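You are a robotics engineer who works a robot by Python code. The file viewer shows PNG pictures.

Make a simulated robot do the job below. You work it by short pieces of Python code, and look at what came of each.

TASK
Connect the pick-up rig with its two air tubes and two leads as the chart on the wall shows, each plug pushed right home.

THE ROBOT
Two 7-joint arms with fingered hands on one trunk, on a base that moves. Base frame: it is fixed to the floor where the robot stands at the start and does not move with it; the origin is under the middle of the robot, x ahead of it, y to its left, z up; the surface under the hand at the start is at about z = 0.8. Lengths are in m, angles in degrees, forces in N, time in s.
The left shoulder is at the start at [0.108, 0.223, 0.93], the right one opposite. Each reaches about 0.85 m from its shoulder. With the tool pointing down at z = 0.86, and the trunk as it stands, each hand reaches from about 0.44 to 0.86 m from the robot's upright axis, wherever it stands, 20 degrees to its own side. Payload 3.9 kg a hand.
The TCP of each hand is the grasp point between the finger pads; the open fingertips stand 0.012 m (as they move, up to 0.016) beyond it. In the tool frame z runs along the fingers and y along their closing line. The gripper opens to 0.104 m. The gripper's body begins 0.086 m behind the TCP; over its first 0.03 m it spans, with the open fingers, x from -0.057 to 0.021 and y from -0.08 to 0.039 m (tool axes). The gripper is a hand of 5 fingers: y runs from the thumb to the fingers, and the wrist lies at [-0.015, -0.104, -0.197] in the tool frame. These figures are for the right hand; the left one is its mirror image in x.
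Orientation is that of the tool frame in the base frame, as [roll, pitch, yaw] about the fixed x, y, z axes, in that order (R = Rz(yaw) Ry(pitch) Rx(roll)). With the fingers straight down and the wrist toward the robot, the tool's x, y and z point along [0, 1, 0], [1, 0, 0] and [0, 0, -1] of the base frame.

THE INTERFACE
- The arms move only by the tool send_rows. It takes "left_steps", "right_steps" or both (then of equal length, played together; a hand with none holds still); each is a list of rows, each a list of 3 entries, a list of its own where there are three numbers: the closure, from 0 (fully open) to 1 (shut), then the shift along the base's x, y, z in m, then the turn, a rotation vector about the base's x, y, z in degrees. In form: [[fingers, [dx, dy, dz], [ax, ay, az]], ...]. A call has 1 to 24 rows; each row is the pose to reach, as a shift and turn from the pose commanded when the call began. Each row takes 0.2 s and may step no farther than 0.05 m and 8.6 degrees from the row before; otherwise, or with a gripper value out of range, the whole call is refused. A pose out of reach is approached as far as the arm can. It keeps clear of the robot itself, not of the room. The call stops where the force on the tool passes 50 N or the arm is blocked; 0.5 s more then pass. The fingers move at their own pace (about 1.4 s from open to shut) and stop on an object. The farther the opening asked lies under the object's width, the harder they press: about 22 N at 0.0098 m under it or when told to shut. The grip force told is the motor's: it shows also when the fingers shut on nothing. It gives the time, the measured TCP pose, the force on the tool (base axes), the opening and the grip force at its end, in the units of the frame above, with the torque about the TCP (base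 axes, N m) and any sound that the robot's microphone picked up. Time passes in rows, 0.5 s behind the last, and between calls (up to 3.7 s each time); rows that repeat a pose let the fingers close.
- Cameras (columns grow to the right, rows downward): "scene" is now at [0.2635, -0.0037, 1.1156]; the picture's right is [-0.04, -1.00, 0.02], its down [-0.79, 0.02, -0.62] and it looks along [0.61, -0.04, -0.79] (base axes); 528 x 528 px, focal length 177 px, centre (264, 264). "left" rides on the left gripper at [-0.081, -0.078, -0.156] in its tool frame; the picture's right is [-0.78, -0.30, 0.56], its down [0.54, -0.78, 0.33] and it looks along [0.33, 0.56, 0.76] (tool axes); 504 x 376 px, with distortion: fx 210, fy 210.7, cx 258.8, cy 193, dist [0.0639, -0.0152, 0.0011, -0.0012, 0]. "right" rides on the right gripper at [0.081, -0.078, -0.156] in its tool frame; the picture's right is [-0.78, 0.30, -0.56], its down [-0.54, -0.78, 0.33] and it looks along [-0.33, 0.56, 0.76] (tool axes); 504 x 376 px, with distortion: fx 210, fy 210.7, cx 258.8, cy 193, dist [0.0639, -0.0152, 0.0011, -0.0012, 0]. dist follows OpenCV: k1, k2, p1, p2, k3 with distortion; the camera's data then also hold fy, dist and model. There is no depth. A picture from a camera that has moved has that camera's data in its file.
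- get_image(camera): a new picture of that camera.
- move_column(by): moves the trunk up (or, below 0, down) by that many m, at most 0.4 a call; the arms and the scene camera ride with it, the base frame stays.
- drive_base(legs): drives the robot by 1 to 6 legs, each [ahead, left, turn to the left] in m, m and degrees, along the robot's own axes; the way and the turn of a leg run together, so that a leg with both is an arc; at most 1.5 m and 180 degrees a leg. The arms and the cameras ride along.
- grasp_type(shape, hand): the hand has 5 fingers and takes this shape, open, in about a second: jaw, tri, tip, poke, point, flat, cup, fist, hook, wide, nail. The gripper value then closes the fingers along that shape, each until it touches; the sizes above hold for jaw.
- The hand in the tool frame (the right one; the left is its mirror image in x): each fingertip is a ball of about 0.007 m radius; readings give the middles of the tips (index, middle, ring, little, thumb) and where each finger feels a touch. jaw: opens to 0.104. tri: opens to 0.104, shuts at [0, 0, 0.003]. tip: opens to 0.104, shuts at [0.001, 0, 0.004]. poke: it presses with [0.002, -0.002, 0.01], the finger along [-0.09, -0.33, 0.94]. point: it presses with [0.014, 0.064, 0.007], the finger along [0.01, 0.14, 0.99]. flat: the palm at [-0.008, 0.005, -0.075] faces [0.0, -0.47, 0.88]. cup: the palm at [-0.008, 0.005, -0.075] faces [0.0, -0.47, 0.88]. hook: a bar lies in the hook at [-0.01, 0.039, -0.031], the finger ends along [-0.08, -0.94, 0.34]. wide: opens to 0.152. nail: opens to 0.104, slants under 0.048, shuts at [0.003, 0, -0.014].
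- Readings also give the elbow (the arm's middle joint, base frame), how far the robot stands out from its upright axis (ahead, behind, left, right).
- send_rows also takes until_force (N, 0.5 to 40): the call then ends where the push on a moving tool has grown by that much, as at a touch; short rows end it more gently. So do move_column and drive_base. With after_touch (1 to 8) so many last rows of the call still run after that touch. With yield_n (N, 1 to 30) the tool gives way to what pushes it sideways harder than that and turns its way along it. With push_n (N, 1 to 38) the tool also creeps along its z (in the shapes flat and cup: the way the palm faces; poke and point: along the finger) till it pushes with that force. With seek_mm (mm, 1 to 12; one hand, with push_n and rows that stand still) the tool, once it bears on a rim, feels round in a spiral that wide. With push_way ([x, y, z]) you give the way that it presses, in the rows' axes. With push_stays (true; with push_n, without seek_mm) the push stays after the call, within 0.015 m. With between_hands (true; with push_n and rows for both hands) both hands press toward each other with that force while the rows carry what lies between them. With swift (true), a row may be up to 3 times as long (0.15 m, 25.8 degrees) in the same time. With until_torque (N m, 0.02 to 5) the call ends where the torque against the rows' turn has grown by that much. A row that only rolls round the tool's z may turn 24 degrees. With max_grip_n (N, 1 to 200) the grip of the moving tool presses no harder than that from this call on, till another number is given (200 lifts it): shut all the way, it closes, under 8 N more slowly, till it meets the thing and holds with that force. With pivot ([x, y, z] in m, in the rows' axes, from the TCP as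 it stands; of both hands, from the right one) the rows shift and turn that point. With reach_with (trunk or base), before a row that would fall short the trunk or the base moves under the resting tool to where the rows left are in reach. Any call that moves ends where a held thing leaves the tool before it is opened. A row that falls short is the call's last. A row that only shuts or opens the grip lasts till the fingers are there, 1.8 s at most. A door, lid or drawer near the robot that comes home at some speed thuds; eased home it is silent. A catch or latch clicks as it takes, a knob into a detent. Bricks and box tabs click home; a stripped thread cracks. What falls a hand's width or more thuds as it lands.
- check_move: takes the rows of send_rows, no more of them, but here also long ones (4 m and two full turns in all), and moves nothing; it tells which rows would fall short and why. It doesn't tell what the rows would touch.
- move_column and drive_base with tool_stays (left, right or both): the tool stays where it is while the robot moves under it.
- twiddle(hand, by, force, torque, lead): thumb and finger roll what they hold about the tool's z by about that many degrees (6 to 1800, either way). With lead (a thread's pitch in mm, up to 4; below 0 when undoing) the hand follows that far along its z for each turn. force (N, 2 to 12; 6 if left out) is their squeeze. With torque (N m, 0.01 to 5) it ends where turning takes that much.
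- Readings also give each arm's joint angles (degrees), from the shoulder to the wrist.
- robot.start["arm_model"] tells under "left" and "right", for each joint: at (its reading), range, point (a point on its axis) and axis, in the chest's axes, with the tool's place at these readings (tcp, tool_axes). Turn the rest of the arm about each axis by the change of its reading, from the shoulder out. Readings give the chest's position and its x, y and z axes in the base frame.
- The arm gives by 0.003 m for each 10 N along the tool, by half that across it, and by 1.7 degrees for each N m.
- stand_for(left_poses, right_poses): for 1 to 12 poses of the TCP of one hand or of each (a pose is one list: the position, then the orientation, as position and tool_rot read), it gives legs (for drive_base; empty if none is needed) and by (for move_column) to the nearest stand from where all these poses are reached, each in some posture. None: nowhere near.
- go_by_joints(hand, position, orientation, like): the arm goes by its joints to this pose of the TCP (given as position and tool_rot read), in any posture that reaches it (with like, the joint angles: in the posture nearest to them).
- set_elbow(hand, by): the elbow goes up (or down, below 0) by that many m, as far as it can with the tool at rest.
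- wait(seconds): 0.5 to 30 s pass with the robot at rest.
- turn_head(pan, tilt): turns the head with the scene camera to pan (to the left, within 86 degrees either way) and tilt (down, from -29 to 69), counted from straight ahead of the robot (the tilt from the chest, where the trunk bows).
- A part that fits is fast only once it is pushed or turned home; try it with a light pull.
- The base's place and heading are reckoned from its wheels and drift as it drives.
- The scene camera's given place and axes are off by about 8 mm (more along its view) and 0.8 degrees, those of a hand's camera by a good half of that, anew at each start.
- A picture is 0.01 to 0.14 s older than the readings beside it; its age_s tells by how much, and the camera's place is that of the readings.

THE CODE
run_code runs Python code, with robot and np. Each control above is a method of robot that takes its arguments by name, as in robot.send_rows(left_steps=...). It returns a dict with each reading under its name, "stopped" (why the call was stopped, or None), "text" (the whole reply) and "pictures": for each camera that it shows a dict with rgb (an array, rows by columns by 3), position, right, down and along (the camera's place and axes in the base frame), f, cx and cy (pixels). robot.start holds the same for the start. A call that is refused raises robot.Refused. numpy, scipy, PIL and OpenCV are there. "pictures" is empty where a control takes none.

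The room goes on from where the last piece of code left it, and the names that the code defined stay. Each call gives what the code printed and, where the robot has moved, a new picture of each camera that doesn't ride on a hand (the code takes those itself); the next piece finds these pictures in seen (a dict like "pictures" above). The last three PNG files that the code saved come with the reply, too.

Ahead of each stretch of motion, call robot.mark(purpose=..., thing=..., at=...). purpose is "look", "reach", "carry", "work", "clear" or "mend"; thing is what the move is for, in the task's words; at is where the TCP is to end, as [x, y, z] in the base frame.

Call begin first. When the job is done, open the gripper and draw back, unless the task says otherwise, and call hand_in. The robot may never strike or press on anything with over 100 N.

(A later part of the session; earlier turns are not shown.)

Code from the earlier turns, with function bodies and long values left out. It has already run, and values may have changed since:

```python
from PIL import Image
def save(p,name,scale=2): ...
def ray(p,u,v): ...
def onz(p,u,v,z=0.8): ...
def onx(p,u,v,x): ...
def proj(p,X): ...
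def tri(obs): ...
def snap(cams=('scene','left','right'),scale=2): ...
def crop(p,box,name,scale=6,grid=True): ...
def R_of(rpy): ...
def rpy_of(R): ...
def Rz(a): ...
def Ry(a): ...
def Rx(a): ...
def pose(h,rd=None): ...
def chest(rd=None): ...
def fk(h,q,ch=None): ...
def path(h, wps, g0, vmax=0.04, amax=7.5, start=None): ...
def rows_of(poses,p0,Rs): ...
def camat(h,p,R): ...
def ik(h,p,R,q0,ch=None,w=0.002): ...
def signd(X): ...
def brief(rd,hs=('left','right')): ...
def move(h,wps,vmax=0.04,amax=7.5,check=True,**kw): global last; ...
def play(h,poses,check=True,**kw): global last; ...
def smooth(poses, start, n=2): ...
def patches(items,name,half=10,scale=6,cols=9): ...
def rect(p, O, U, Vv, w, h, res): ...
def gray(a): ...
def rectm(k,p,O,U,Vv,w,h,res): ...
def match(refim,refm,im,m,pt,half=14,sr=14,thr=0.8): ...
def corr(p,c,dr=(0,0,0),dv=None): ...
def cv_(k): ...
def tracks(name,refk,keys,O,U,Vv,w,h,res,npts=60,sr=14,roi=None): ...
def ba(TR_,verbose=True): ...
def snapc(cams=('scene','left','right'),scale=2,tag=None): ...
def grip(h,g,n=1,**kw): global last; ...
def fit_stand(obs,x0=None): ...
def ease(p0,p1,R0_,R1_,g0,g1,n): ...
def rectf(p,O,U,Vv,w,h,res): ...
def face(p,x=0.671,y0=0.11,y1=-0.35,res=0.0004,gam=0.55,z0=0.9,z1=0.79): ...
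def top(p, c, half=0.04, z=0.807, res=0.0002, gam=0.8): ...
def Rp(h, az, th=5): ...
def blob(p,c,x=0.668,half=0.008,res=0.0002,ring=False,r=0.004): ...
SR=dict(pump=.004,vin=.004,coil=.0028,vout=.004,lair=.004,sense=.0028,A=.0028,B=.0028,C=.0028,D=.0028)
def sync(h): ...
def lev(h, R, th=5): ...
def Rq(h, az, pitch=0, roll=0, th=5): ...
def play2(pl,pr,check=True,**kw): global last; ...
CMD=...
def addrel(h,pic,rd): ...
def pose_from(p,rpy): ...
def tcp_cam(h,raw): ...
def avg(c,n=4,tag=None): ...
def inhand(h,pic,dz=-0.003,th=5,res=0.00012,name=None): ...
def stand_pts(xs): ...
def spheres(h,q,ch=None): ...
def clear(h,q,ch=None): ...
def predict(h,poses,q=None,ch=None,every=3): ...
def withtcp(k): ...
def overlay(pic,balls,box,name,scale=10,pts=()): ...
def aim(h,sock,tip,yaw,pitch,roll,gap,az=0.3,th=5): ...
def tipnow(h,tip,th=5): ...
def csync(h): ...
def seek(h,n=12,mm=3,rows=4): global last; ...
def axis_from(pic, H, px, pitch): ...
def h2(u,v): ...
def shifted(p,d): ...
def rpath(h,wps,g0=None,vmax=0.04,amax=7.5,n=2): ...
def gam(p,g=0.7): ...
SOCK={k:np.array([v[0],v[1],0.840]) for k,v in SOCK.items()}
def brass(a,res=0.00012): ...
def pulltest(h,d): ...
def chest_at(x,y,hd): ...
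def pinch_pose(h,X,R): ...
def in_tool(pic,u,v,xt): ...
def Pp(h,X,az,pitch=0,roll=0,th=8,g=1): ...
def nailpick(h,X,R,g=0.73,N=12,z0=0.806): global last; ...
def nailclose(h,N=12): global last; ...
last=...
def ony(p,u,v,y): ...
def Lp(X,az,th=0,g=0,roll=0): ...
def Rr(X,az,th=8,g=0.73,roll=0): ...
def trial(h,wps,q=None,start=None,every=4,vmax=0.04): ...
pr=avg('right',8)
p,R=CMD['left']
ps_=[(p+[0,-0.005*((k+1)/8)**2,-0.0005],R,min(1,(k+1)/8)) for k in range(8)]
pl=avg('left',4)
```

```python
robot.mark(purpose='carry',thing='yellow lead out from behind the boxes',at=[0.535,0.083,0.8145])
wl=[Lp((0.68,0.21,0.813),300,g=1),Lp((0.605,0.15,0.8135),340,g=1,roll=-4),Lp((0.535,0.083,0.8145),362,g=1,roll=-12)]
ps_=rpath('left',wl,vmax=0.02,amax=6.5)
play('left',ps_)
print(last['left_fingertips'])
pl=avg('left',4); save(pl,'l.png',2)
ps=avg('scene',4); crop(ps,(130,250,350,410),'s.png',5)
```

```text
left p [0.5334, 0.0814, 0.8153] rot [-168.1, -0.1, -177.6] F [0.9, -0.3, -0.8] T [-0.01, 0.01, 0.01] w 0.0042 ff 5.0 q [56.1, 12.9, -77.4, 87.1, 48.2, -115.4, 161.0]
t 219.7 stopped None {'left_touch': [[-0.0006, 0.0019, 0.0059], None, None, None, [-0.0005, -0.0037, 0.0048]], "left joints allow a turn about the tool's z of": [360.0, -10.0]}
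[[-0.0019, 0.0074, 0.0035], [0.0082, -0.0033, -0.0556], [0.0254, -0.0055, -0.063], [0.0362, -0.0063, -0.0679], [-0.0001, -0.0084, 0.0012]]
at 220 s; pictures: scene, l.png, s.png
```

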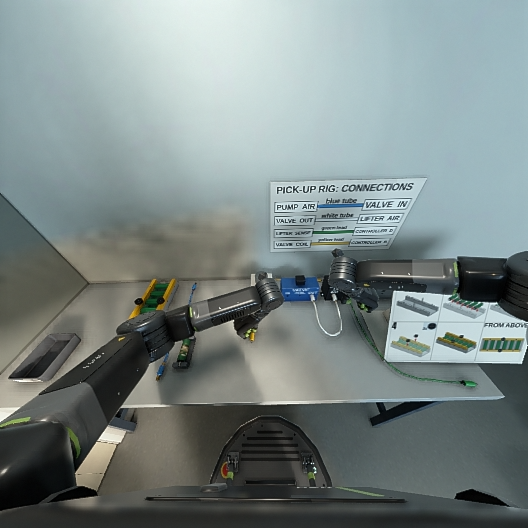

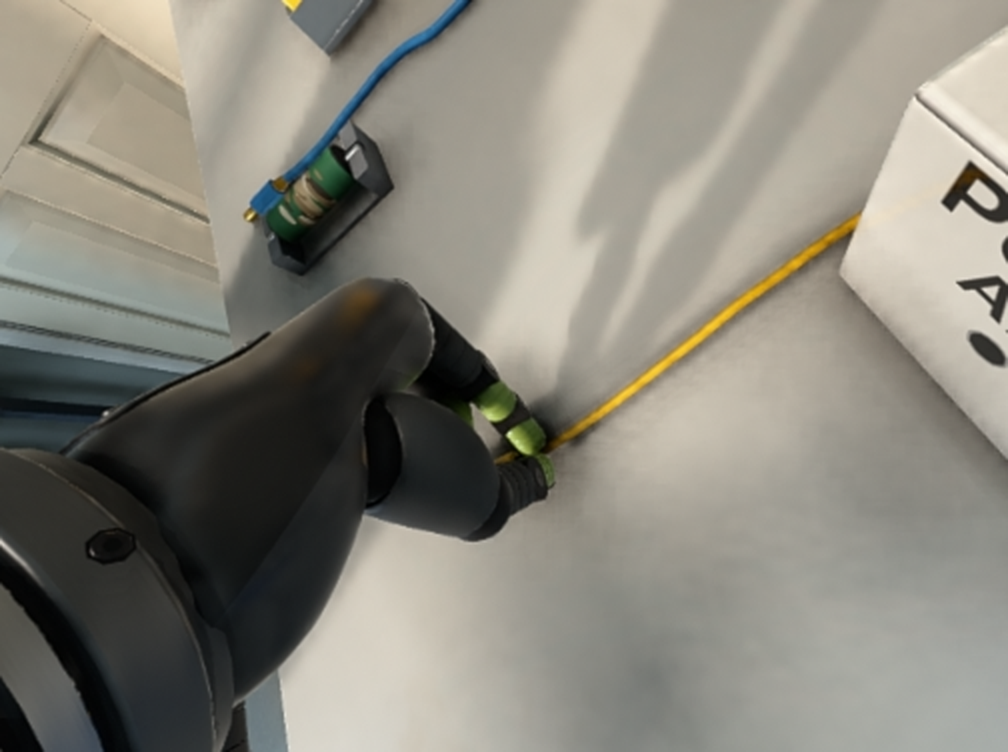

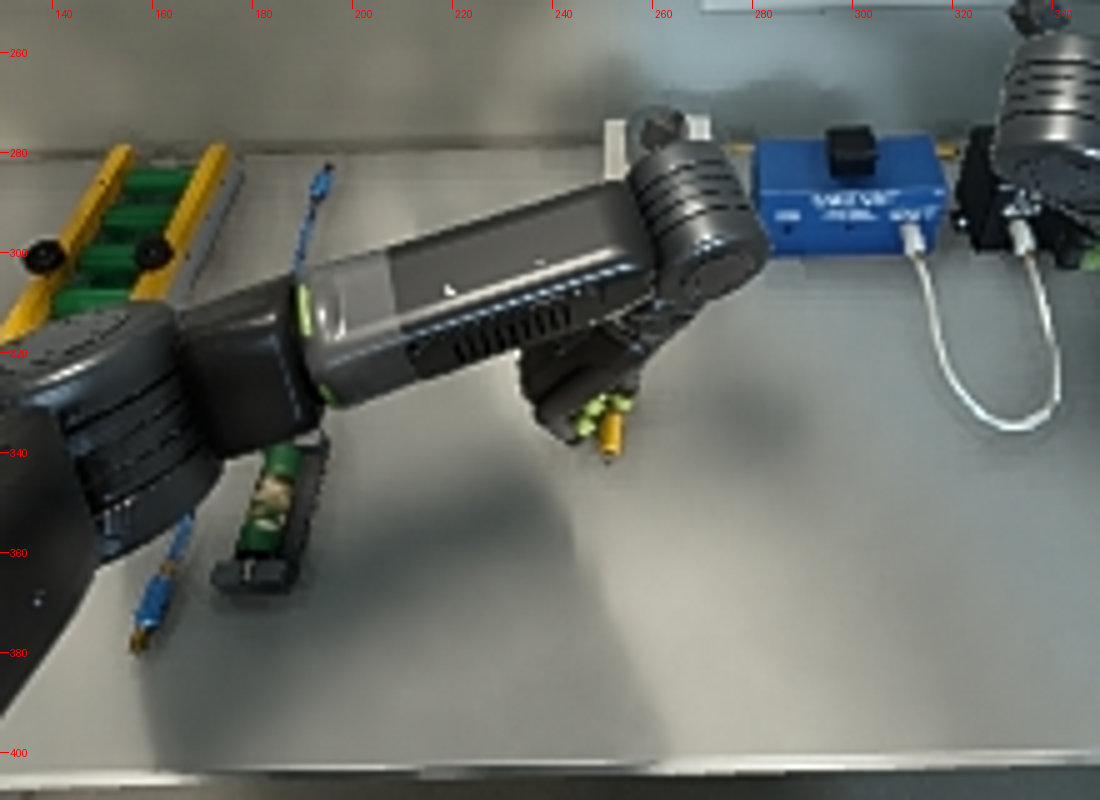

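```python
def campic(h,p,R):
    base=pl if h=='left' else pr
    p0,R0_=base['tcp']; D=R@R0_.T; c=dict(base)
    c['position']=p+D@(np.array(base['position'])-p0)
    for k in('right','down','along'): c[k]=D@np.array(base[k])
    return c
T=[(0.55,-0.107,0.87),(0.66,-0.107,0.84),(0.66,-0.057,0.84),(0.41,0.367,0.807),(0.62,0.06,0.807)]
for X,az,roll in(((0.43,0.35,0.95),185,0),((0.43,0.35,0.98),185,0),((0.44,0.34,0.96),185,-15),((0.44,0.34,0.96),185,15),((0.45,0.33,0.97),200,15)):
    print(X,az,roll,proj(campic('left',np.array(X),Rq('left',az,0,roll,8)),T).round(0).tolist())
    predict('left',[(np.array(X),Rq('left',az,0,roll,8),0.7)],q=[82,72,-88,125,97,-51,-15])
print(onz(ps,251.7,336,0.8076),onz(ps,160,370,0.807))
```

```text
(0.43, 0.35, 0.95) 185 0 [[191.0, 85.0], [167.0, 116.0], [167.0, 128.0], [324.0, 261.0], [191.0, 162.0]]
0 [0.43 0.35 0.95] [ 77.  85. -89. 110. 123. -68. -67.] 0.0 0.0 elb [0.19 0.57 1.2 ] {}
(0.43, 0.35, 0.98) 185 0 [[199.0, 94.0], [175.0, 124.0], [176.0, 136.0], [328.0, 264.0], [199.0, 168.0]]
0 [0.43 0.35 0.98] [ 81.  85. -87. 111. 124. -72. -64.] 0.0 0.0 elb [0.19 0.57 1.21] {}
(0.44, 0.34, 0.96) 185 -15 [[154.0, 35.0], [128.0, 76.0], [132.0, 93.0], [322.0, 240.0], [169.0, 136.0]]
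0 [0.44 0.34 0.96] [ 83.  78. -89. 115. 107. -75. -47.] 0.0 0.0 elb [0.23 0.56 1.2 ] {}
(0.44, 0.34, 0.96) 185 15 [[227.0, 129.0], [204.0, 155.0], [202.0, 165.0], [351.0, 299.0], [219.0, 194.0]]
0 [0.44 0.34 0.96] [ 73.  85. -88. 103. 140. -68. -83.] 0.0 0.0 elb [0.19 0.57 1.2 ] {}
(0.45, 0.33, 0.97) 200 15 [[268.0, 107.0], [241.0, 131.0], [238.0, 142.0], [359.0, 320.0], [249.0, 175.0]]
0 [0.45 0.33 0.97] [ 77.  90. -92. 110. 139. -54. -72.] 0.0 0.0 elb [0.16 0.58 1.21] {}
[0.5137 0.0813 0.8076] [0.4089 0.3653 0.807 ]
at 220 s; pictures: none, as the robot has not moved
```

```python
def both_check(pl_,pr_,ql=None,qr=None,every=3):
    n=max(len(pl_),len(pr_)); pl_=pl_+[pl_[-1]]*(n-len(pl_)); pr_=pr_+[pr_[-1]]*(n-len(pr_))
    ql=np.array(last['left_joint angles'] if ql is None else ql,float); qr=np.array(last['right_joint angles'] if qr is None else qr,float); worst=9
    for i in range(n):
        ql,e1,_=ik('left',pl_[i][0],pl_[i][1],ql); qr,e2,_=ik('right',pr_[i][0],pr_[i][1],qr)
        d=min((np.linalg.norm(a[1]-b[1])-a[2]-b[2],a[0],b[0]) for a in spheres('left',ql) for b in spheres('right',qr))
        cl=clear('left',ql); cr=clear('right',qr); cl.pop('table',None); cr.pop('table',None); worst=min(worst,d[0])
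        if i%every==0 or i==n-1 or max(e1,e2)>0.002: print(i,'d',round(d[0],3),d[1:],'L',ql.round(0),round(e1,3),cl,'R',qr.round(0),round(e2,3),cr)
    return worst
p,R=CMD['left']
pl_=[(p,R,0.86),(p+[0,0,0.002],R,0.72)]
pl_+=smooth(path('left',[(p+[0,0.006,0.022],Rq('left',355,0,-12,0),0.7),Lp((0.535,0.16,0.875),320,2,0.7,-8),Lp((0.48,0.28,0.91),250,5,0.7,-3),Lp((0.42,0.36,0.92),184,8,0.73)],0.72,vmax=0.03,amax=8,start=pl_[-1][:2]),pl_[-1][:2])
csync('right')
pr_=[(CMD['right'][0],CMD['right'][1],0.73)]*13+rpath('right',[Rr((0.53,-0.12,0.905),2),Rr((0.512,0.05,0.875),3),Rr((0.512,0.079,0.84),3)],vmax=0.035)
print(len(pl_),len(pr_)); both_check(pl_,pr_,every=2)
```

```text
26 25
0 d 0.096 ('wrist', 'wrist') L [  57.   13.  -78.   87.   49. -114.  161.] 0.0 {} R [  90.   42. -113.  101. -119.   96.  -24.] 0.0 {'stand': (0.022, 'hand')}
2 d 0.105 ('wrist', 'wrist') L [  59.   16.  -80.   92.   50. -114.  156.] 0.0 {} R [  90.   42. -113.  101. -119.   96.  -24.] 0.0 {'stand': (0.022, 'hand')}
4 d 0.133 ('fore', 'wrist') L [  62.   22.  -83.  101.   48. -113.  145.] 0.0 {} R [  90.   42. -113.  101. -119.   96.  -24.] 0.0 {'stand': (0.022, 'hand')}
6 d 0.153 ('cam', 'wrist') L [  66.   30.  -86.  109.   45. -108.  134.] 0.0 {} R [  90.   42. -113.  101. -119.   96.  -24.] 0.0 {'stand': (0.022, 'hand')}
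8 d 0.168 ('cam', 'wrist') L [  68.   38.  -89.  118.   42. -101.  122.] 0.0 {} R [  90.   42. -113.  101. -119.   96.  -24.] 0.0 {'stand': (0.022, 'hand')}
10 d 0.199 ('cam', 'wrist') L [ 69.  49. -91. 125.  39. -90. 108.] 0.0 {} R [  90.   42. -113.  101. -119.   96.  -24.] 0.0 {'stand': (0.022, 'hand')}
12 d 0.244 ('cam', 'wrist') L [ 71.  60. -92. 130.  37. -76.  92.] 0.0 {} R [  90.   42. -113.  101. -119.   96.  -24.] 0.0 {'stand': (0.022, 'hand')}
14 d 0.231 ('cam', 'wrist') L [ 72.  70. -94. 132.  41. -60.  72.] 0.0 {} R [  89.   35. -111.  105. -116.  102.  -16.] 0.0 {}
16 d 0.221 ('cam', 'wrist') L [ 74.  79. -95. 131.  52. -46.  47.] 0.0 {} R [  88.   26. -109.  106. -112.  107.   -8.] 0.0 {}
18 d 0.207 ('cam', 'wrist') L [ 75.  84. -96. 127.  74. -39.  14.] 0.0 {} R [  86.   16. -107.  102. -109.  110.   -2.] 0.0 {}
20 d 0.165 ('hand', 'fore') L [ 75.  86. -95. 122.  97. -41. -20.] 0.0 {} R [  83.    4. -106.   93. -107.  111.    0.] 0.0 {}
22 d 0.114 ('hand', 'fore') L [ 75.  87. -94. 116. 112. -49. -46.] 0.0 {} R [  80.   -6. -106.   82. -107.  111.   -0.] 0.0 {}
24 d 0.083 ('hand', 'fore') L [ 76.  86. -93. 111. 120. -60. -65.] 0.0 {} R [  76.  -14. -108.   71. -109.  109.   -3.] 0.0 {}
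25 d 0.091 ('hand', 'wrist') L [ 76.  85. -93. 109. 122. -65. -72.] 0.0 {} R [  76.  -14. -108.   71. -109.  109.   -3.] 0.0 {}
at 220 s; pictures: none, as the robot has not moved
```

```python
robot.mark(purpose='clear',thing='yellow lead plug',at=list(map(float,pl_[11][0])))
rr=play('left',pl_[:12])
if rr and not rr['stopped']:
    robot.mark(purpose='reach',thing='yellow lead plug',at=[0.512,0.08,0.793])
    play2(pl_[12:],pr_[12:])
pr=avg('right',6); save(pr,'r.png',2); pl=avg('left',4); save(pl,'l.png',2)
Image.fromarray(top(pr,(0.52,0.08),half=0.05,z=0.8076,res=0.00012)).save('a.png')
```

```text
left p [0.5084, 0.2144, 0.8895] rot [-173.7, 4.2, 109.3] F [-0.5, 0.8, -0.1] T [-0.01, -0.02, -0.01] w 0.0323 ff 0.1 q [73.2, 54.0, -96.1, 128.3, 37.6, -81.8, 102.5]
t 223.1 stopped None {"left joints allow a turn about the tool's z of": [60.0, -80.0]}
left p [0.4165, 0.3606, 0.9199] rot [179.9, 8.1, 3.9] F [0.0, -0.5, 0.2] T [-0.01, 0.01, 0.0] w 0.026 ff 0.1 q [80.9, 85.6, -98.1, 109.9, 122.6, -65.0, -72.0]
right p [0.5125, 0.0835, 0.8406] rot [179.7, -8.2, 3.1] F [0.4, -0.5, -1.1] T [-0.02, -0.04, 0.03] w 0.0276 ff 0.0 q [73.9, -13.0, -104.7, 71.1, -113.4, 111.3, -3.6]
t 226.5 stopped None {"left joints allow a turn about the tool's z of": [140.0, -190.0], "right joints allow a turn about the tool's z of": [220.0, -190.0]}
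at 227 s; pictures: scene, r.png, l.png, a.png
```

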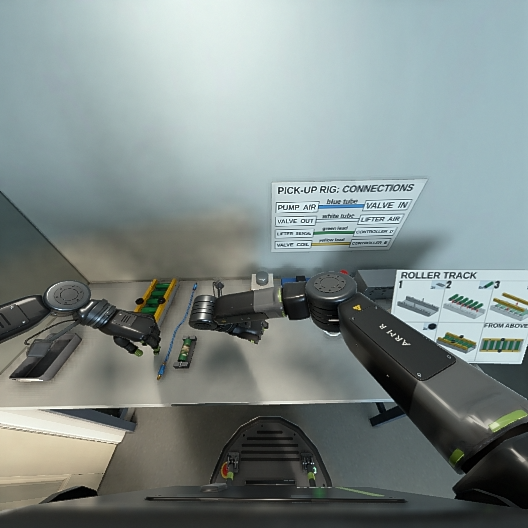

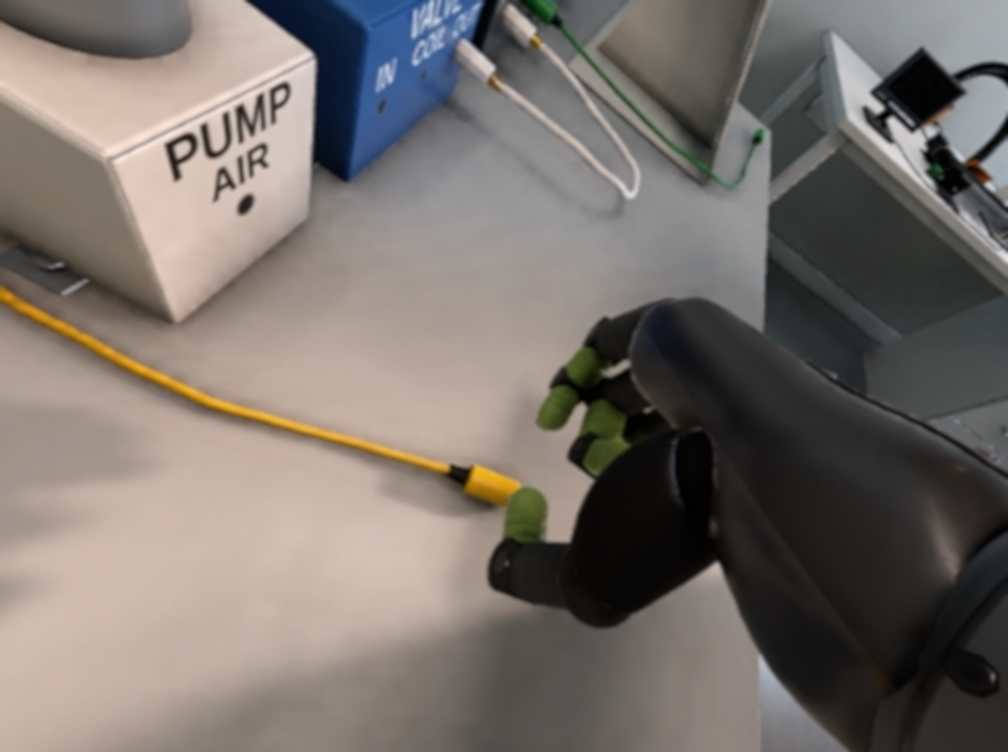

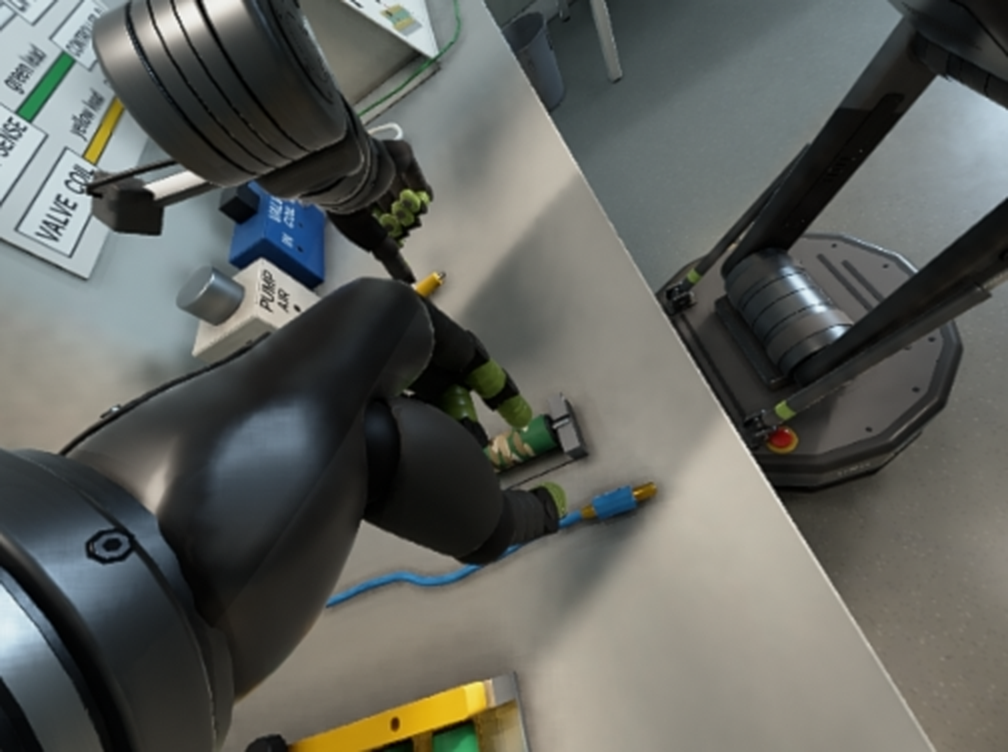

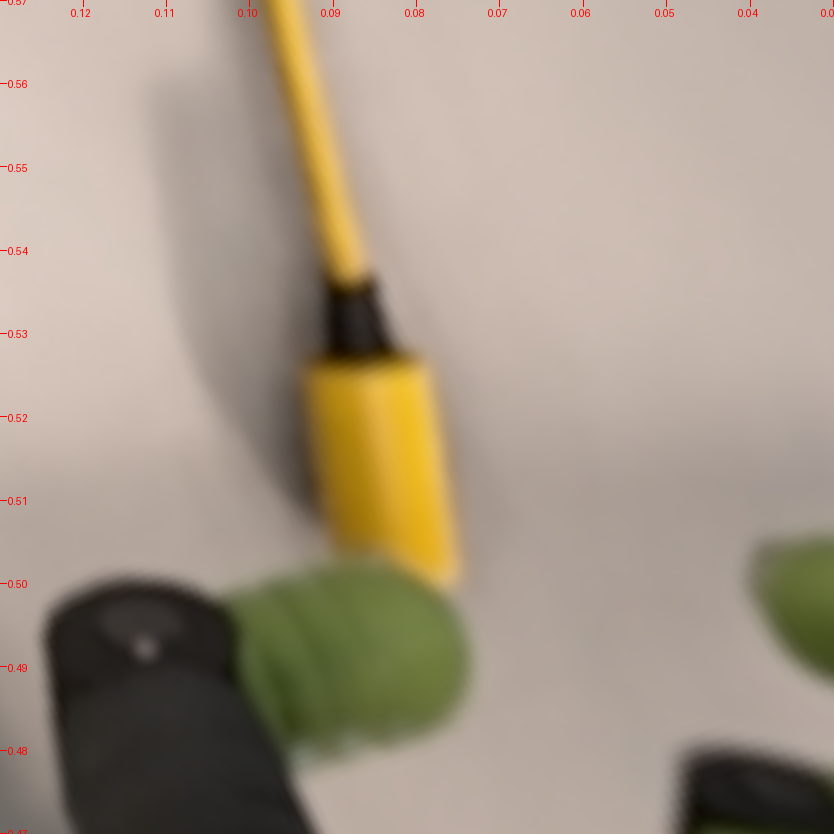

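```python
print('green',[onz(pr,u/2,v/2,0.803).round(3).tolist() for u,v in((690,158),(720,181),(733,186),(743,178),(750,155),(760,138))])
for n in('pump','vin','coil'):
    X,mx=blob(pr,SOCK[n][1:],x=SOCK[n][0],r=SR[n]); print(n,X.round(4),round(mx,2))
CMD['right']=pr['tcp']
pic=nailpick('right',(0.515,0.0843),Rq('right',9,0,0,8))
if pic is not None:
    Image.fromarray(top(pic,(0.52,0.08),half=0.05,z=0.8076,res=0.00012)).save('a.png')
    print(pic['tcp'][0])
ps=avg('scene',6); crop(ps,(330,300,520,420),'s.png',6)
```

```text
green [[0.451, -0.376, 0.803], [0.406, -0.381, 0.803], [0.386, -0.393, 0.803], [0.373, -0.43, 0.803], [0.366, -0.503, 0.803], [0.352, -0.577, 0.803]]
pump [0.6666 0.0446 0.8396] 0.77
vin [ 0.6675 -0.0612  0.84  ] 0.83
coil [ 0.668  -0.1124  0.8392] 0.58
right p [0.5137, 0.0837, 0.8028] rot [-179.9, -7.9, 8.5] F [0.8, 0.1, 0.1] T [0.03, -0.01, 0.02] w 0.0276 ff 0.0 q [67.4, -12.5, -104.1, 69.2, -123.3, 109.2, -9.9]
t 227.9 stopped None {"right joints allow a turn about the tool's z of": [220.0, -110.0]}
right p [0.5135, 0.0829, 0.7934] rot [-179.9, -7.9, 8.5] F [-0.1, -0.2, 1.2] T [0.05, 0.03, 0.0] w 0.0283 ff 0.0 q [63.9, -12.1, -101.1, 68.0, -128.6, 110.5, -12.0]
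t 229.3 stopped stopped in row 4 (right hand): the force on the tool changed by as much as was asked; the commanded pose now lies on the row's line, as far along as the tool got {'right_touch': [None, None, None, None, [-0.0018, -0.0233, -0.0072]], "right joints allow a turn about the tool's z of": [220.0, -110.0], 'stopped in row 4 (right hand)': "the force on the tool changed by as much as was asked; the commanded pose now lies on the row's line, as far along as the tool got"}
[0.5154 0.0841 0.7924]
at 229 s; pictures: scene, a.png, s.png
```

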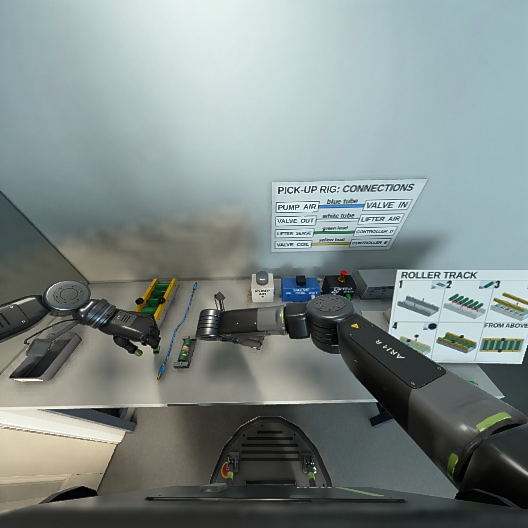

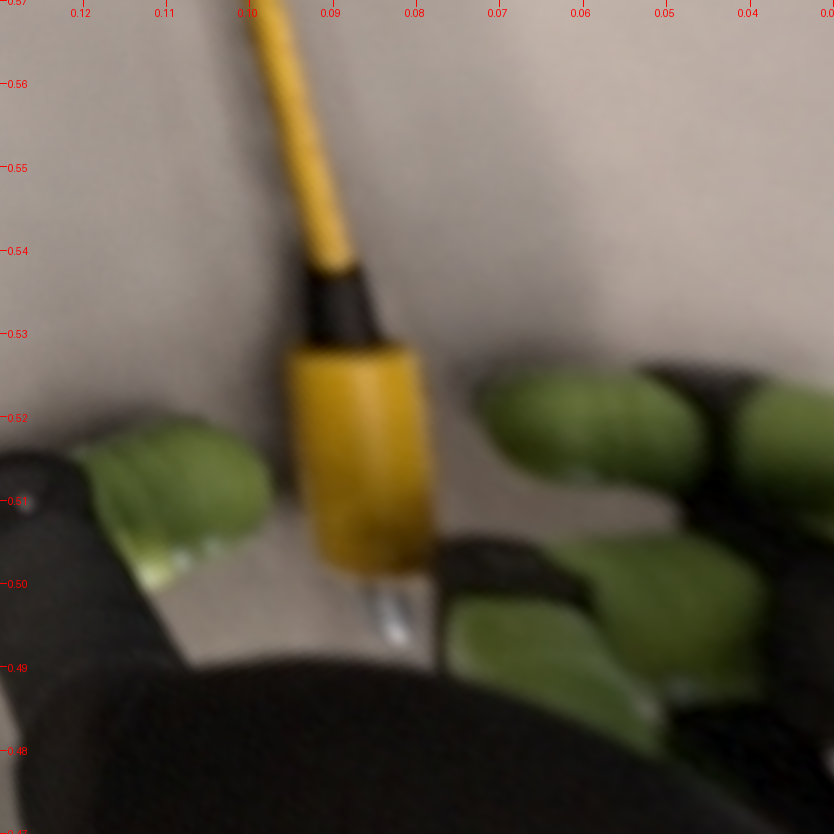

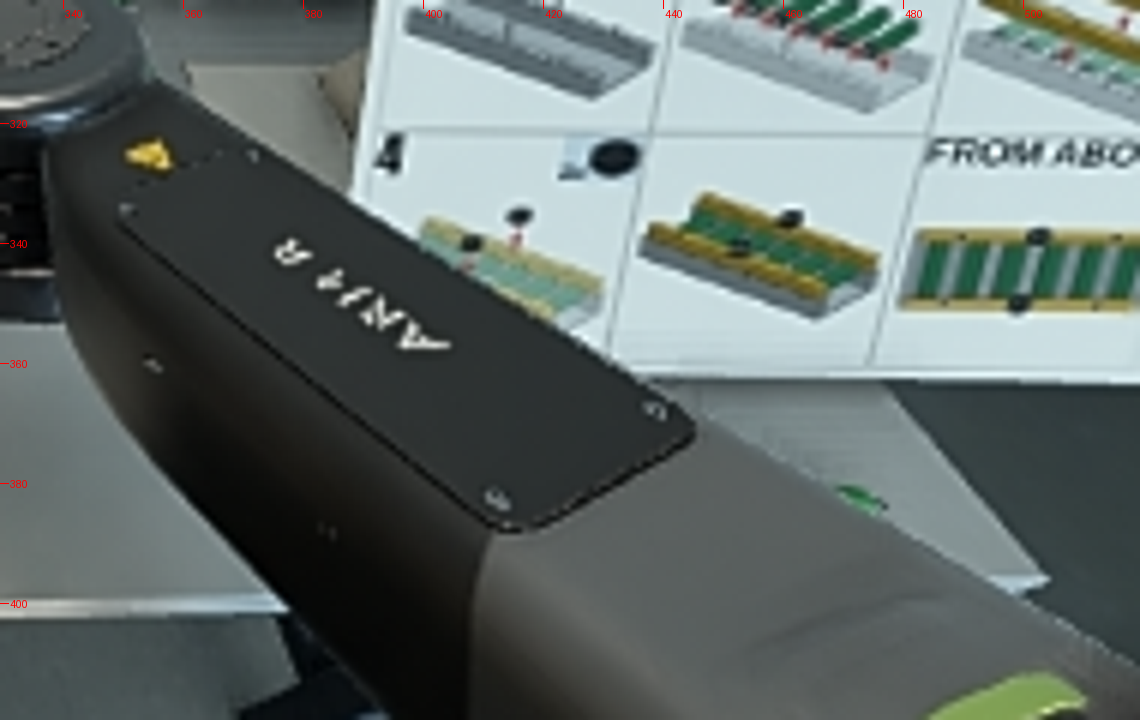

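```python
pic=nailclose('right',12)
p,R=CMD['right']
w=[(p+[-0.012,-0.006,0.008],Rq('right',12,0,0,8),1),Rr((0.43,-0.07,0.803),22,g=1,roll=6),Rr((0.392,-0.2,0.805),30,g=1,roll=12),Rr((0.38,-0.31,0.806),36,g=1,roll=14)]
ps_=rpath('right',w,vmax=0.022)
predict('right',ps_,every=4)
if last['right_grip_width']>0.004:
    robot.mark(purpose='carry',thing='yellow lead out from behind the boxes',at=[0.38,-0.31,0.806])
    play('right',ps_)
pr=avg('right',4); save(pr,'r.png',2); pl=avg('left',4); save(pl,'l.png',2)
ps=avg('scene',6); crop(ps,(230,260,520,420),'s.png',4)
```

```text
right p [0.5123, 0.0836, 0.7939] rot [180.0, -7.9, 8.4] F [-0.2, -0.6, 2.6] T [-0.05, 0.02, -0.04] w 0.0083 ff 11.7 q [63.8, -12.2, -101.3, 67.8, -128.6, 110.5, -11.9]
t 231.3 stopped None {'left_mean force': [0.28, 0.02, 0.14], 'right_mean force': [-0.08, -0.64, 1.71], 'right_touch': [[0.0029, 0.007, -0.0133], None, None, None, [0.0032, -0.008, -0.0157]], "right joints allow a turn about the tool's z of": [220.0, -110.0]}
[[0.0043, 0.01, -0.0135], [-0.0086, -0.0034, -0.0543], [-0.0245, -0.0079, -0.0617], [-0.0356, -0.0076, -0.0664], [0.0027, -0.0125, -0.0157]]
0 [0.503 0.072 0.796] [  64.   -9. -102.   75. -129.  111.  -12.] 0.0 0.0 elb [ 0.41 -0.13  1.07] {'table': (0.014, 'hand')}
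4 [0.466 0.003 0.801] [  65.    6. -104.   99. -131.  111.   -7.] 0.0 0.0 elb [ 0.42 -0.21  1.07] {}
8 [ 0.431 -0.07   0.803] [  66.   21. -108.  117. -135.  108.   -7.] 0.0 0.0 elb [ 0.41 -0.3   1.08] {}
12 [ 0.408 -0.144  0.804] [  69.   38. -114.  129. -143.   99.  -13.] 0.0 0.0 elb [ 0.37 -0.39  1.11] {}
16 [ 0.39  -0.218  0.805] [  72.   57. -121.  135. -151.   86.  -24.] 0.0 0.0 elb [ 0.3  -0.46  1.14] {}
20 [ 0.382 -0.292  0.806] [  76.   76. -125.  134. -155.   71.  -41.] 0.0 0.0 elb [ 0.22 -0.51  1.18] {'stand': (0.031, 'hand')}
21 [ 0.38  -0.31   0.806] [  77.   80. -125.  133. -155.   67.  -45.] 0.0 0.0 elb [ 0.19 -0.51  1.19] {'stand': (0.031, 'hand')}
right p [0.3795, -0.3079, 0.8051] rot [-165.8, -7.8, 34.1] F [-0.3, 0.0, -0.2] T [-0.04, 0.01, 0.04] w 0.0075 ff 11.9 q [74.7, 79.3, -123.4, 133.7, -155.9, 67.6, -44.7]
t 236.8 stopped None {'right_touch': [[0.0043, 0.0061, -0.0149], None, None, None, [0.0024, -0.0077, -0.0152]], "right joints allow a turn about the tool's z of": [360.0, -10.0]}
at 237 s; pictures: scene, r.png, l.png, s.png
```

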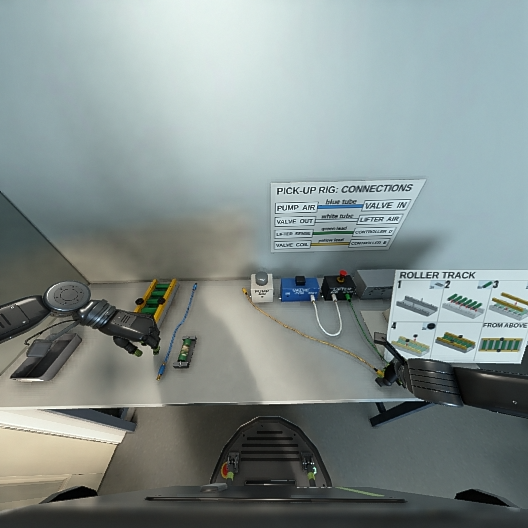

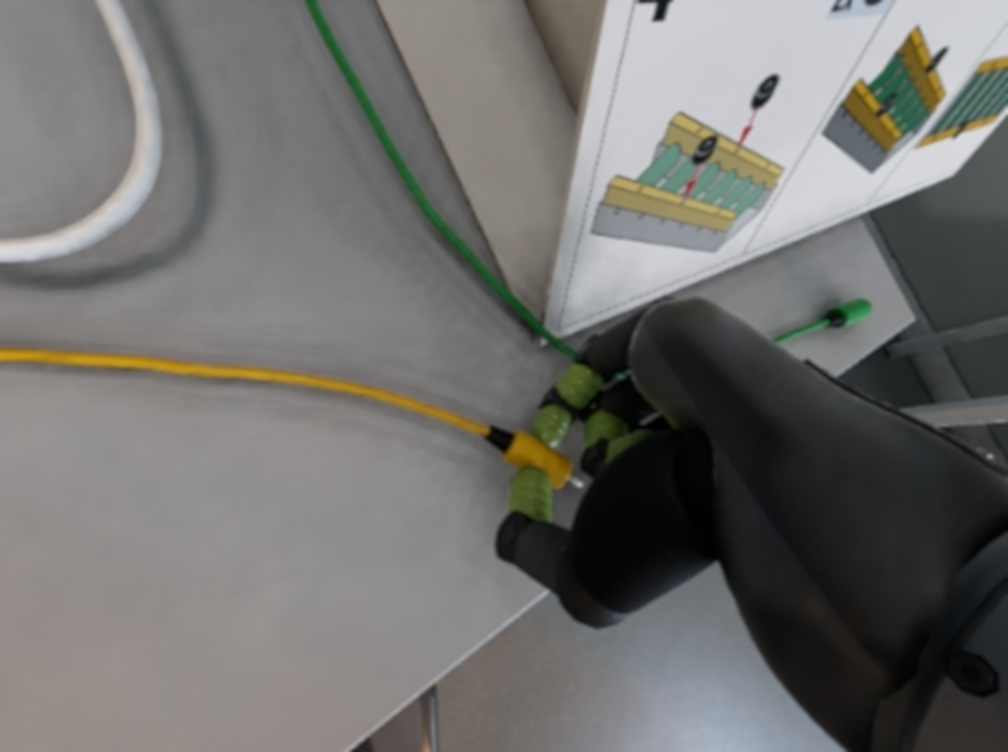

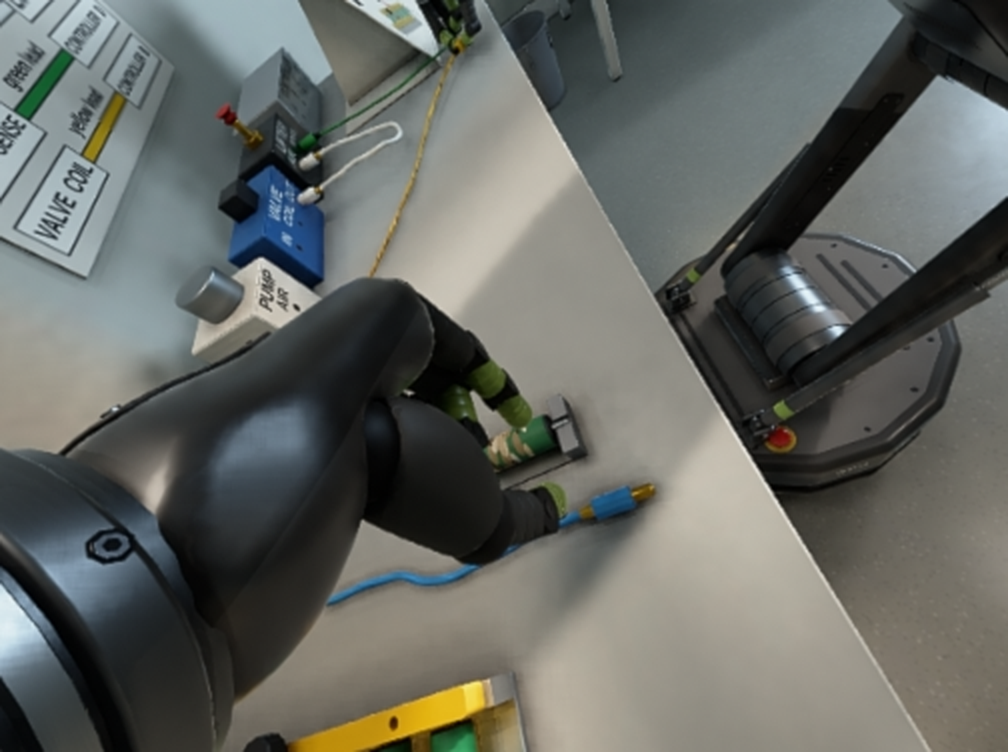

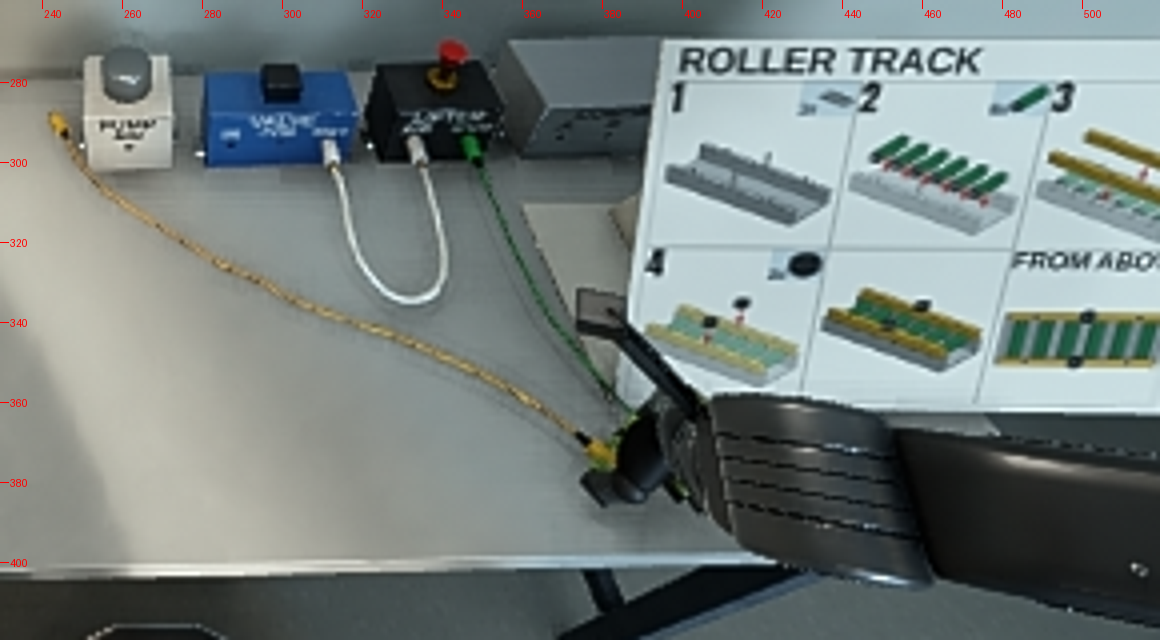

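```python
Image.fromarray(top(pr,(0.42,-0.42),half=0.17,z=0.803,res=0.00036)).save('a.png')
print('trail',onz(ps,244,290,0.8076),[onz(ps,u,v,0.803).round(3).tolist() for u,v in((247,297),(253,306),(265,314),(282,324),(305,336),(330,344),(355,355))])
print('corner',onz(pr,274,170,0.803),onz(pr,435,106,0.803))
```

```text
trail [0.73   0.1268 0.8076] [[0.694, 0.111, 0.803], [0.646, 0.083, 0.803], [0.606, 0.034, 0.803], [0.561, -0.03, 0.803], [0.512, -0.109, 0.803], [0.482, -0.19, 0.803], [0.444, -0.261, 0.803]]
corner [ 0.4248 -0.3482  0.803 ] [ 0.4136 -0.6412  0.803 ]
at 237 s; pictures: a.png
```

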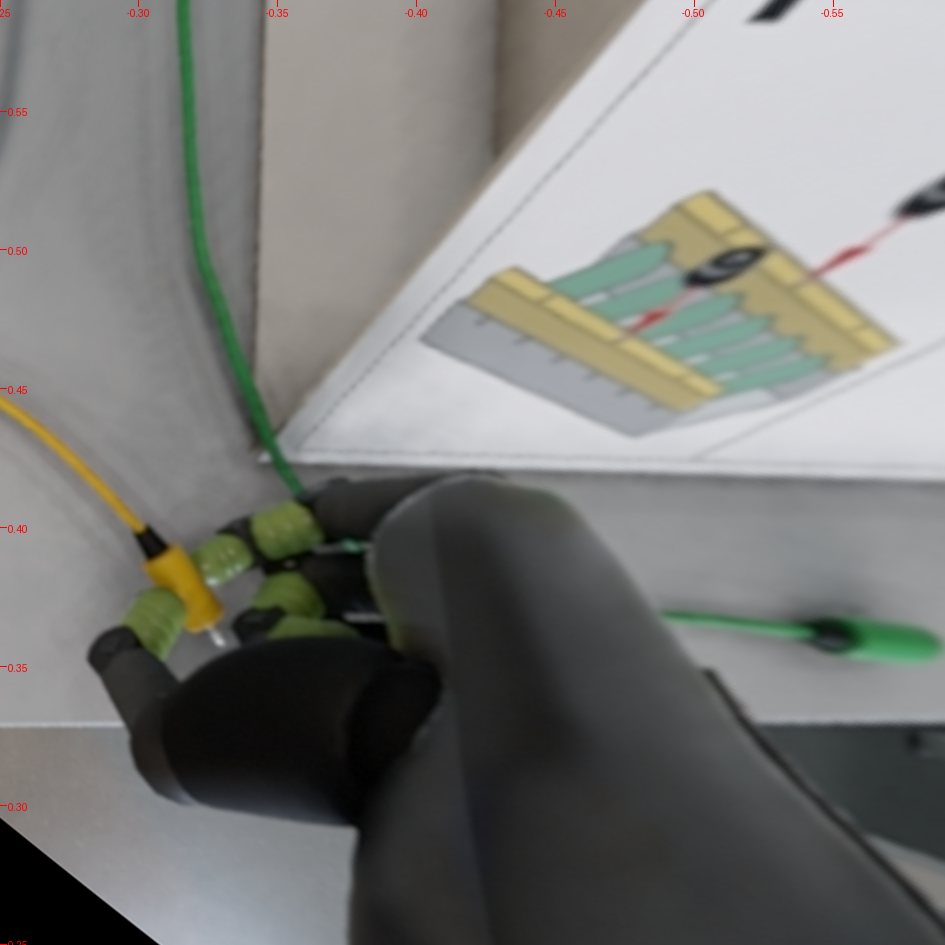

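```python
w=[Rr((0.371,-0.355,0.822),40,g=1,roll=13),Rr((0.372,-0.43,0.82),45,g=1,roll=11),Rr((0.382,-0.475,0.799),48,g=1,roll=7)]
ps_=rpath('right',w,vmax=0.018)
predict('right',ps_,every=2)
robot.mark(purpose='carry',thing='yellow lead out from behind the boxes',at=[0.382,-0.475,0.799])
play('right',ps_)
pr=avg('right',4); save(pr,'r.png',2); pl=avg('left',4); save(pl,'l.png',2)
ps=avg('scene',6); crop(ps,(230,260,520,420),'s.png',4)
```

```text
0 [ 0.377 -0.325  0.811] [  76.   83. -123.  133. -155.   65.  -50.] 0.0 0.0 elb [ 0.17 -0.52  1.19] {'stand': (0.035, 'hand')}
2 [ 0.372 -0.355  0.82 ] [  77.   90. -122.  133. -154.   60.  -60.] 0.0 0.0 elb [ 0.13 -0.52  1.2 ] {'stand': (0.041, 'hand')}
4 [ 0.371 -0.385  0.821] [  77.   95. -121.  130. -153.   54.  -67.] 0.0 0.0 elb [ 0.11 -0.52  1.21] {'stand': (0.042, 'hand')}
6 [ 0.372 -0.415  0.82 ] [  77.   99. -120.  126. -151.   48.  -75.] 0.0 0.0 elb [ 0.09 -0.52  1.21] {'stand': (0.039, 'hand')}
8 [ 0.376 -0.445  0.813] [  76.  100. -120.  121. -151.   42.  -79.] 0.0 0.0 elb [ 0.08 -0.52  1.21] {'stand': (0.032, 'hand')}
10 [ 0.382 -0.475  0.799] [  76.   99. -122.  115. -156.   36.  -78.] 0.0 0.0 elb [ 0.09 -0.52  1.21] {'stand': (0.021, 'hand'), 'table': (0.014, 'hand')}
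right p [0.3802, -0.4743, 0.8009] rot [-172.6, -7.7, 47.0] F [-0.5, -0.2, -0.1] T [0.03, -0.01, 0.01] w 0.0073 ff 12.1 q [75.1, 99.7, -120.7, 116.0, -154.6, 36.6, -79.1]
t 239.7 stopped None {'right_touch': [[0.0032, 0.0057, -0.0136], None, None, None, [0.0027, -0.0073, -0.0151]], "right joints allow a turn about the tool's z of": [360.0, -30.0]}
at 240 s; pictures: scene, r.png, l.png, s.png
```

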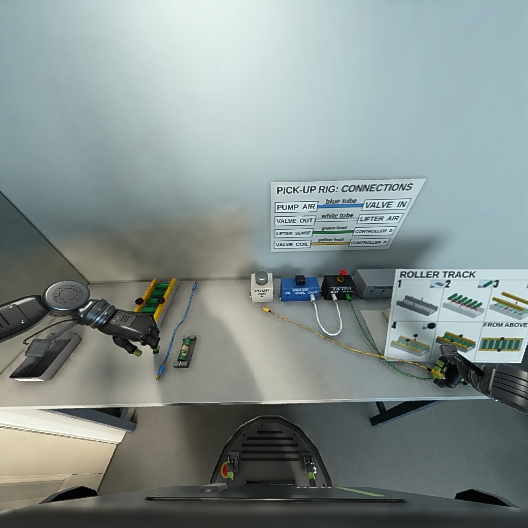

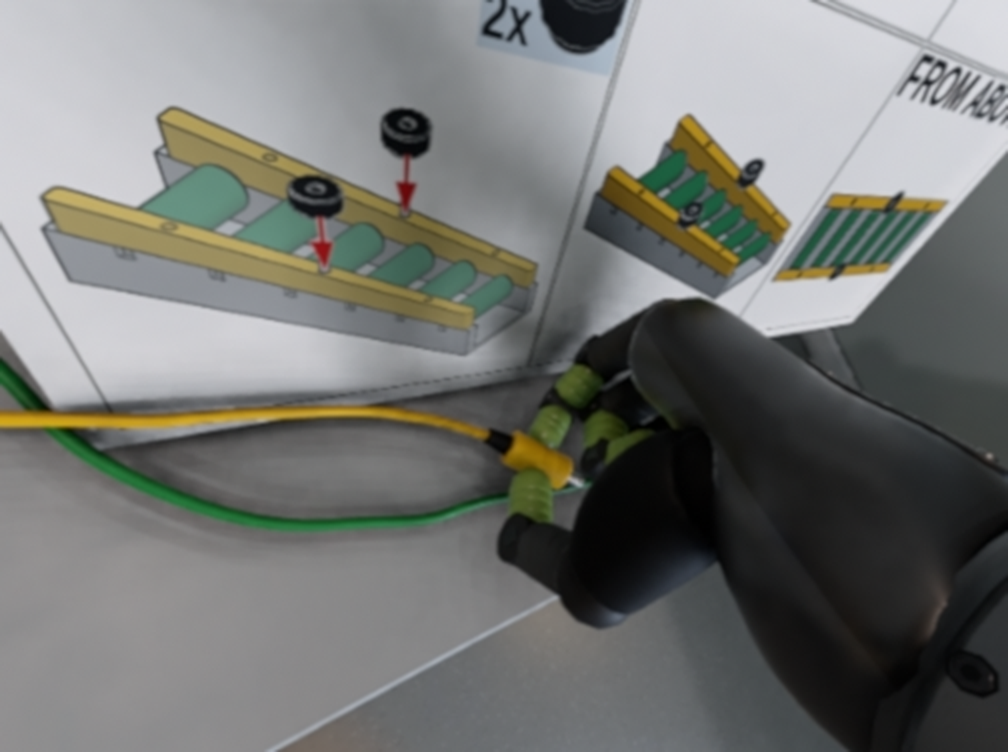

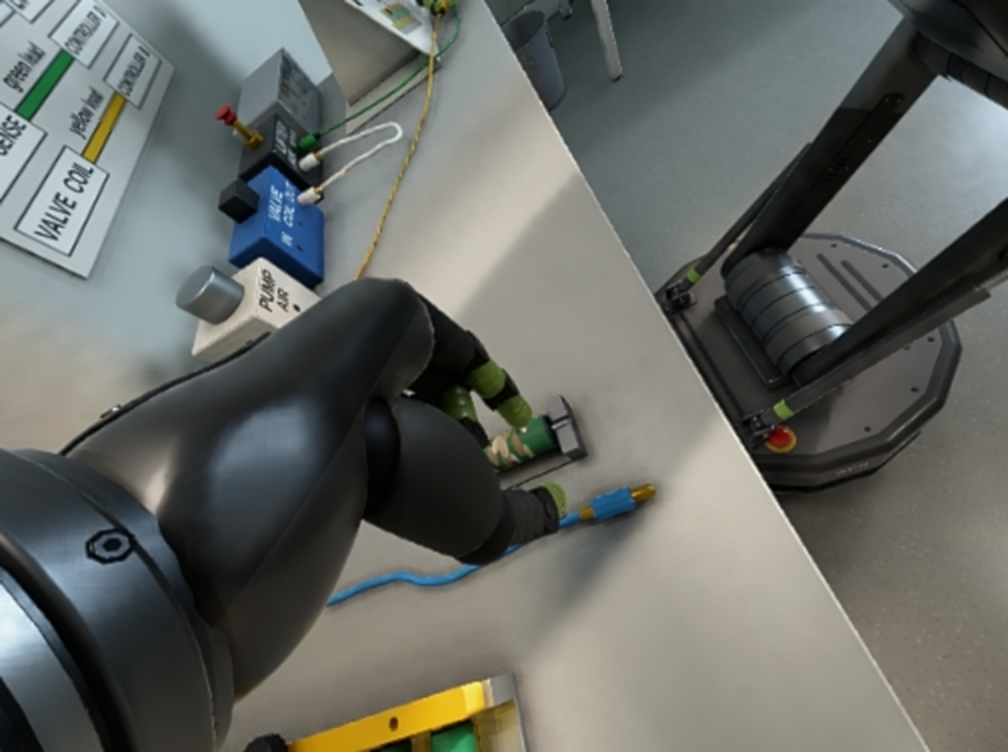

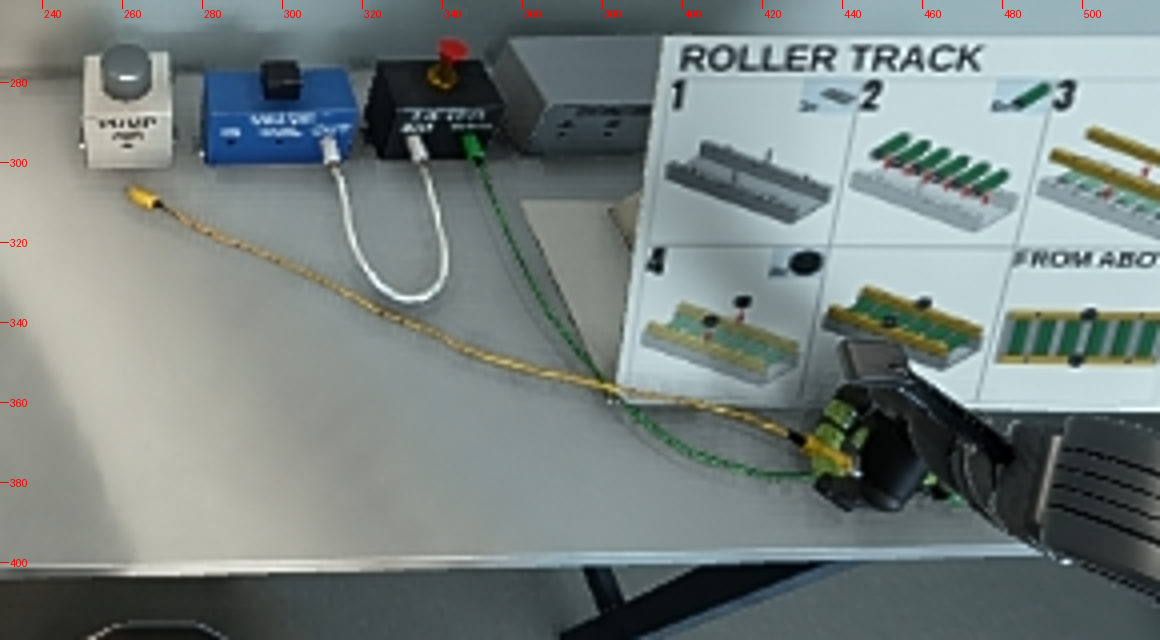

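```python
print('trail',onz(ps,265,308.5,0.8076))
w=[Rr((0.381,-0.499,0.7965),52,g=1,roll=6)]
robot.mark(purpose='carry',thing='yellow lead plug onto the front strip',at=[0.381,-0.499,0.7965])
play('right',rpath('right',w,vmax=0.009),until_force=4)
p,R=CMD['right']
robot.mark(purpose='clear',thing='yellow lead plug',at=[0.372,-0.48,0.85])
ps_=[(p,R,0.88),(p+[-0.001,0,0.0005],R,0.77),(p+[-0.002,0,0.006],R,0.77)]
ps_+=path('right',[(p+[-0.006,0.002,0.028],Rq('right',50,0,10,8),0.75),Rr((0.385,-0.42,0.855),44,roll=14)],0.77,vmax=0.025,start=ps_[-1][:2])
predict('right',ps_,every=2)
play('right',ps_)
pr=avg('right',4); save(pr,'r.png',2)
ps=avg('scene',6); crop(ps,(230,260,520,420),'s.png',4)
```

```text
trail [0.6273 0.033  0.8076]
right p [0.3797, -0.496, 0.7992] rot [-173.5, -8.0, 51.3] F [0.5, 0.0, 0.9] T [-0.02, -0.04, 0.02] w 0.0073 ff 11.5 q [73.2, 100.8, -119.6, 111.5, -153.3, 28.9, -85.3]
t 241.5 stopped None {'right_touch': [[0.0028, 0.0049, -0.0143], None, None, None, [0.0027, -0.0081, -0.0152]], "right joints allow a turn about the tool's z of": [360.0, -30.0]}
0 [ 0.381 -0.499  0.796] [  73.  100. -120.  111. -154.   29.  -84.] 0.0 0.0 elb [ 0.08 -0.52  1.22] {'stand': (0.02, 'hand'), 'table': (0.012, 'hand')}
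2 [ 0.379 -0.499  0.802] [  73.  101. -119.  112. -153.   29.  -86.] 0.0 0.0 elb [ 0.07 -0.52  1.22] {'stand': (0.024, 'hand')}
4 [ 0.378 -0.478  0.832] [  72.  104. -111.  117. -137.   38.  -96.] 0.0 0.0 elb [ 0.06 -0.52  1.23] {'stand': (0.037, 'hand')}
6 [ 0.382 -0.439  0.847] [  73.  102. -109.  123. -136.   47.  -90.] 0.0 0.0 elb [ 0.07 -0.52  1.22] {'stand': (0.041, 'hand')}
7 [ 0.385 -0.42   0.855] [  74.  101. -108.  126. -136.   51.  -86.] 0.0 0.0 elb [ 0.08 -0.52  1.22] {'stand': (0.043, 'hand')}
right p [0.3853, -0.418, 0.8557] rot [-165.7, -7.9, 42.1] F [0.6, 0.5, 0.1] T [0.0, 0.04, 0.0] w 0.0271 ff 0.1 q [71.0, 101.3, -105.2, 126.9, -136.1, 50.8, -85.6]
t 244.0 stopped None {"right joints allow a turn about the tool's z of": [310.0, -30.0]}
at 244 s; pictures: scene, r.png, s.png
```

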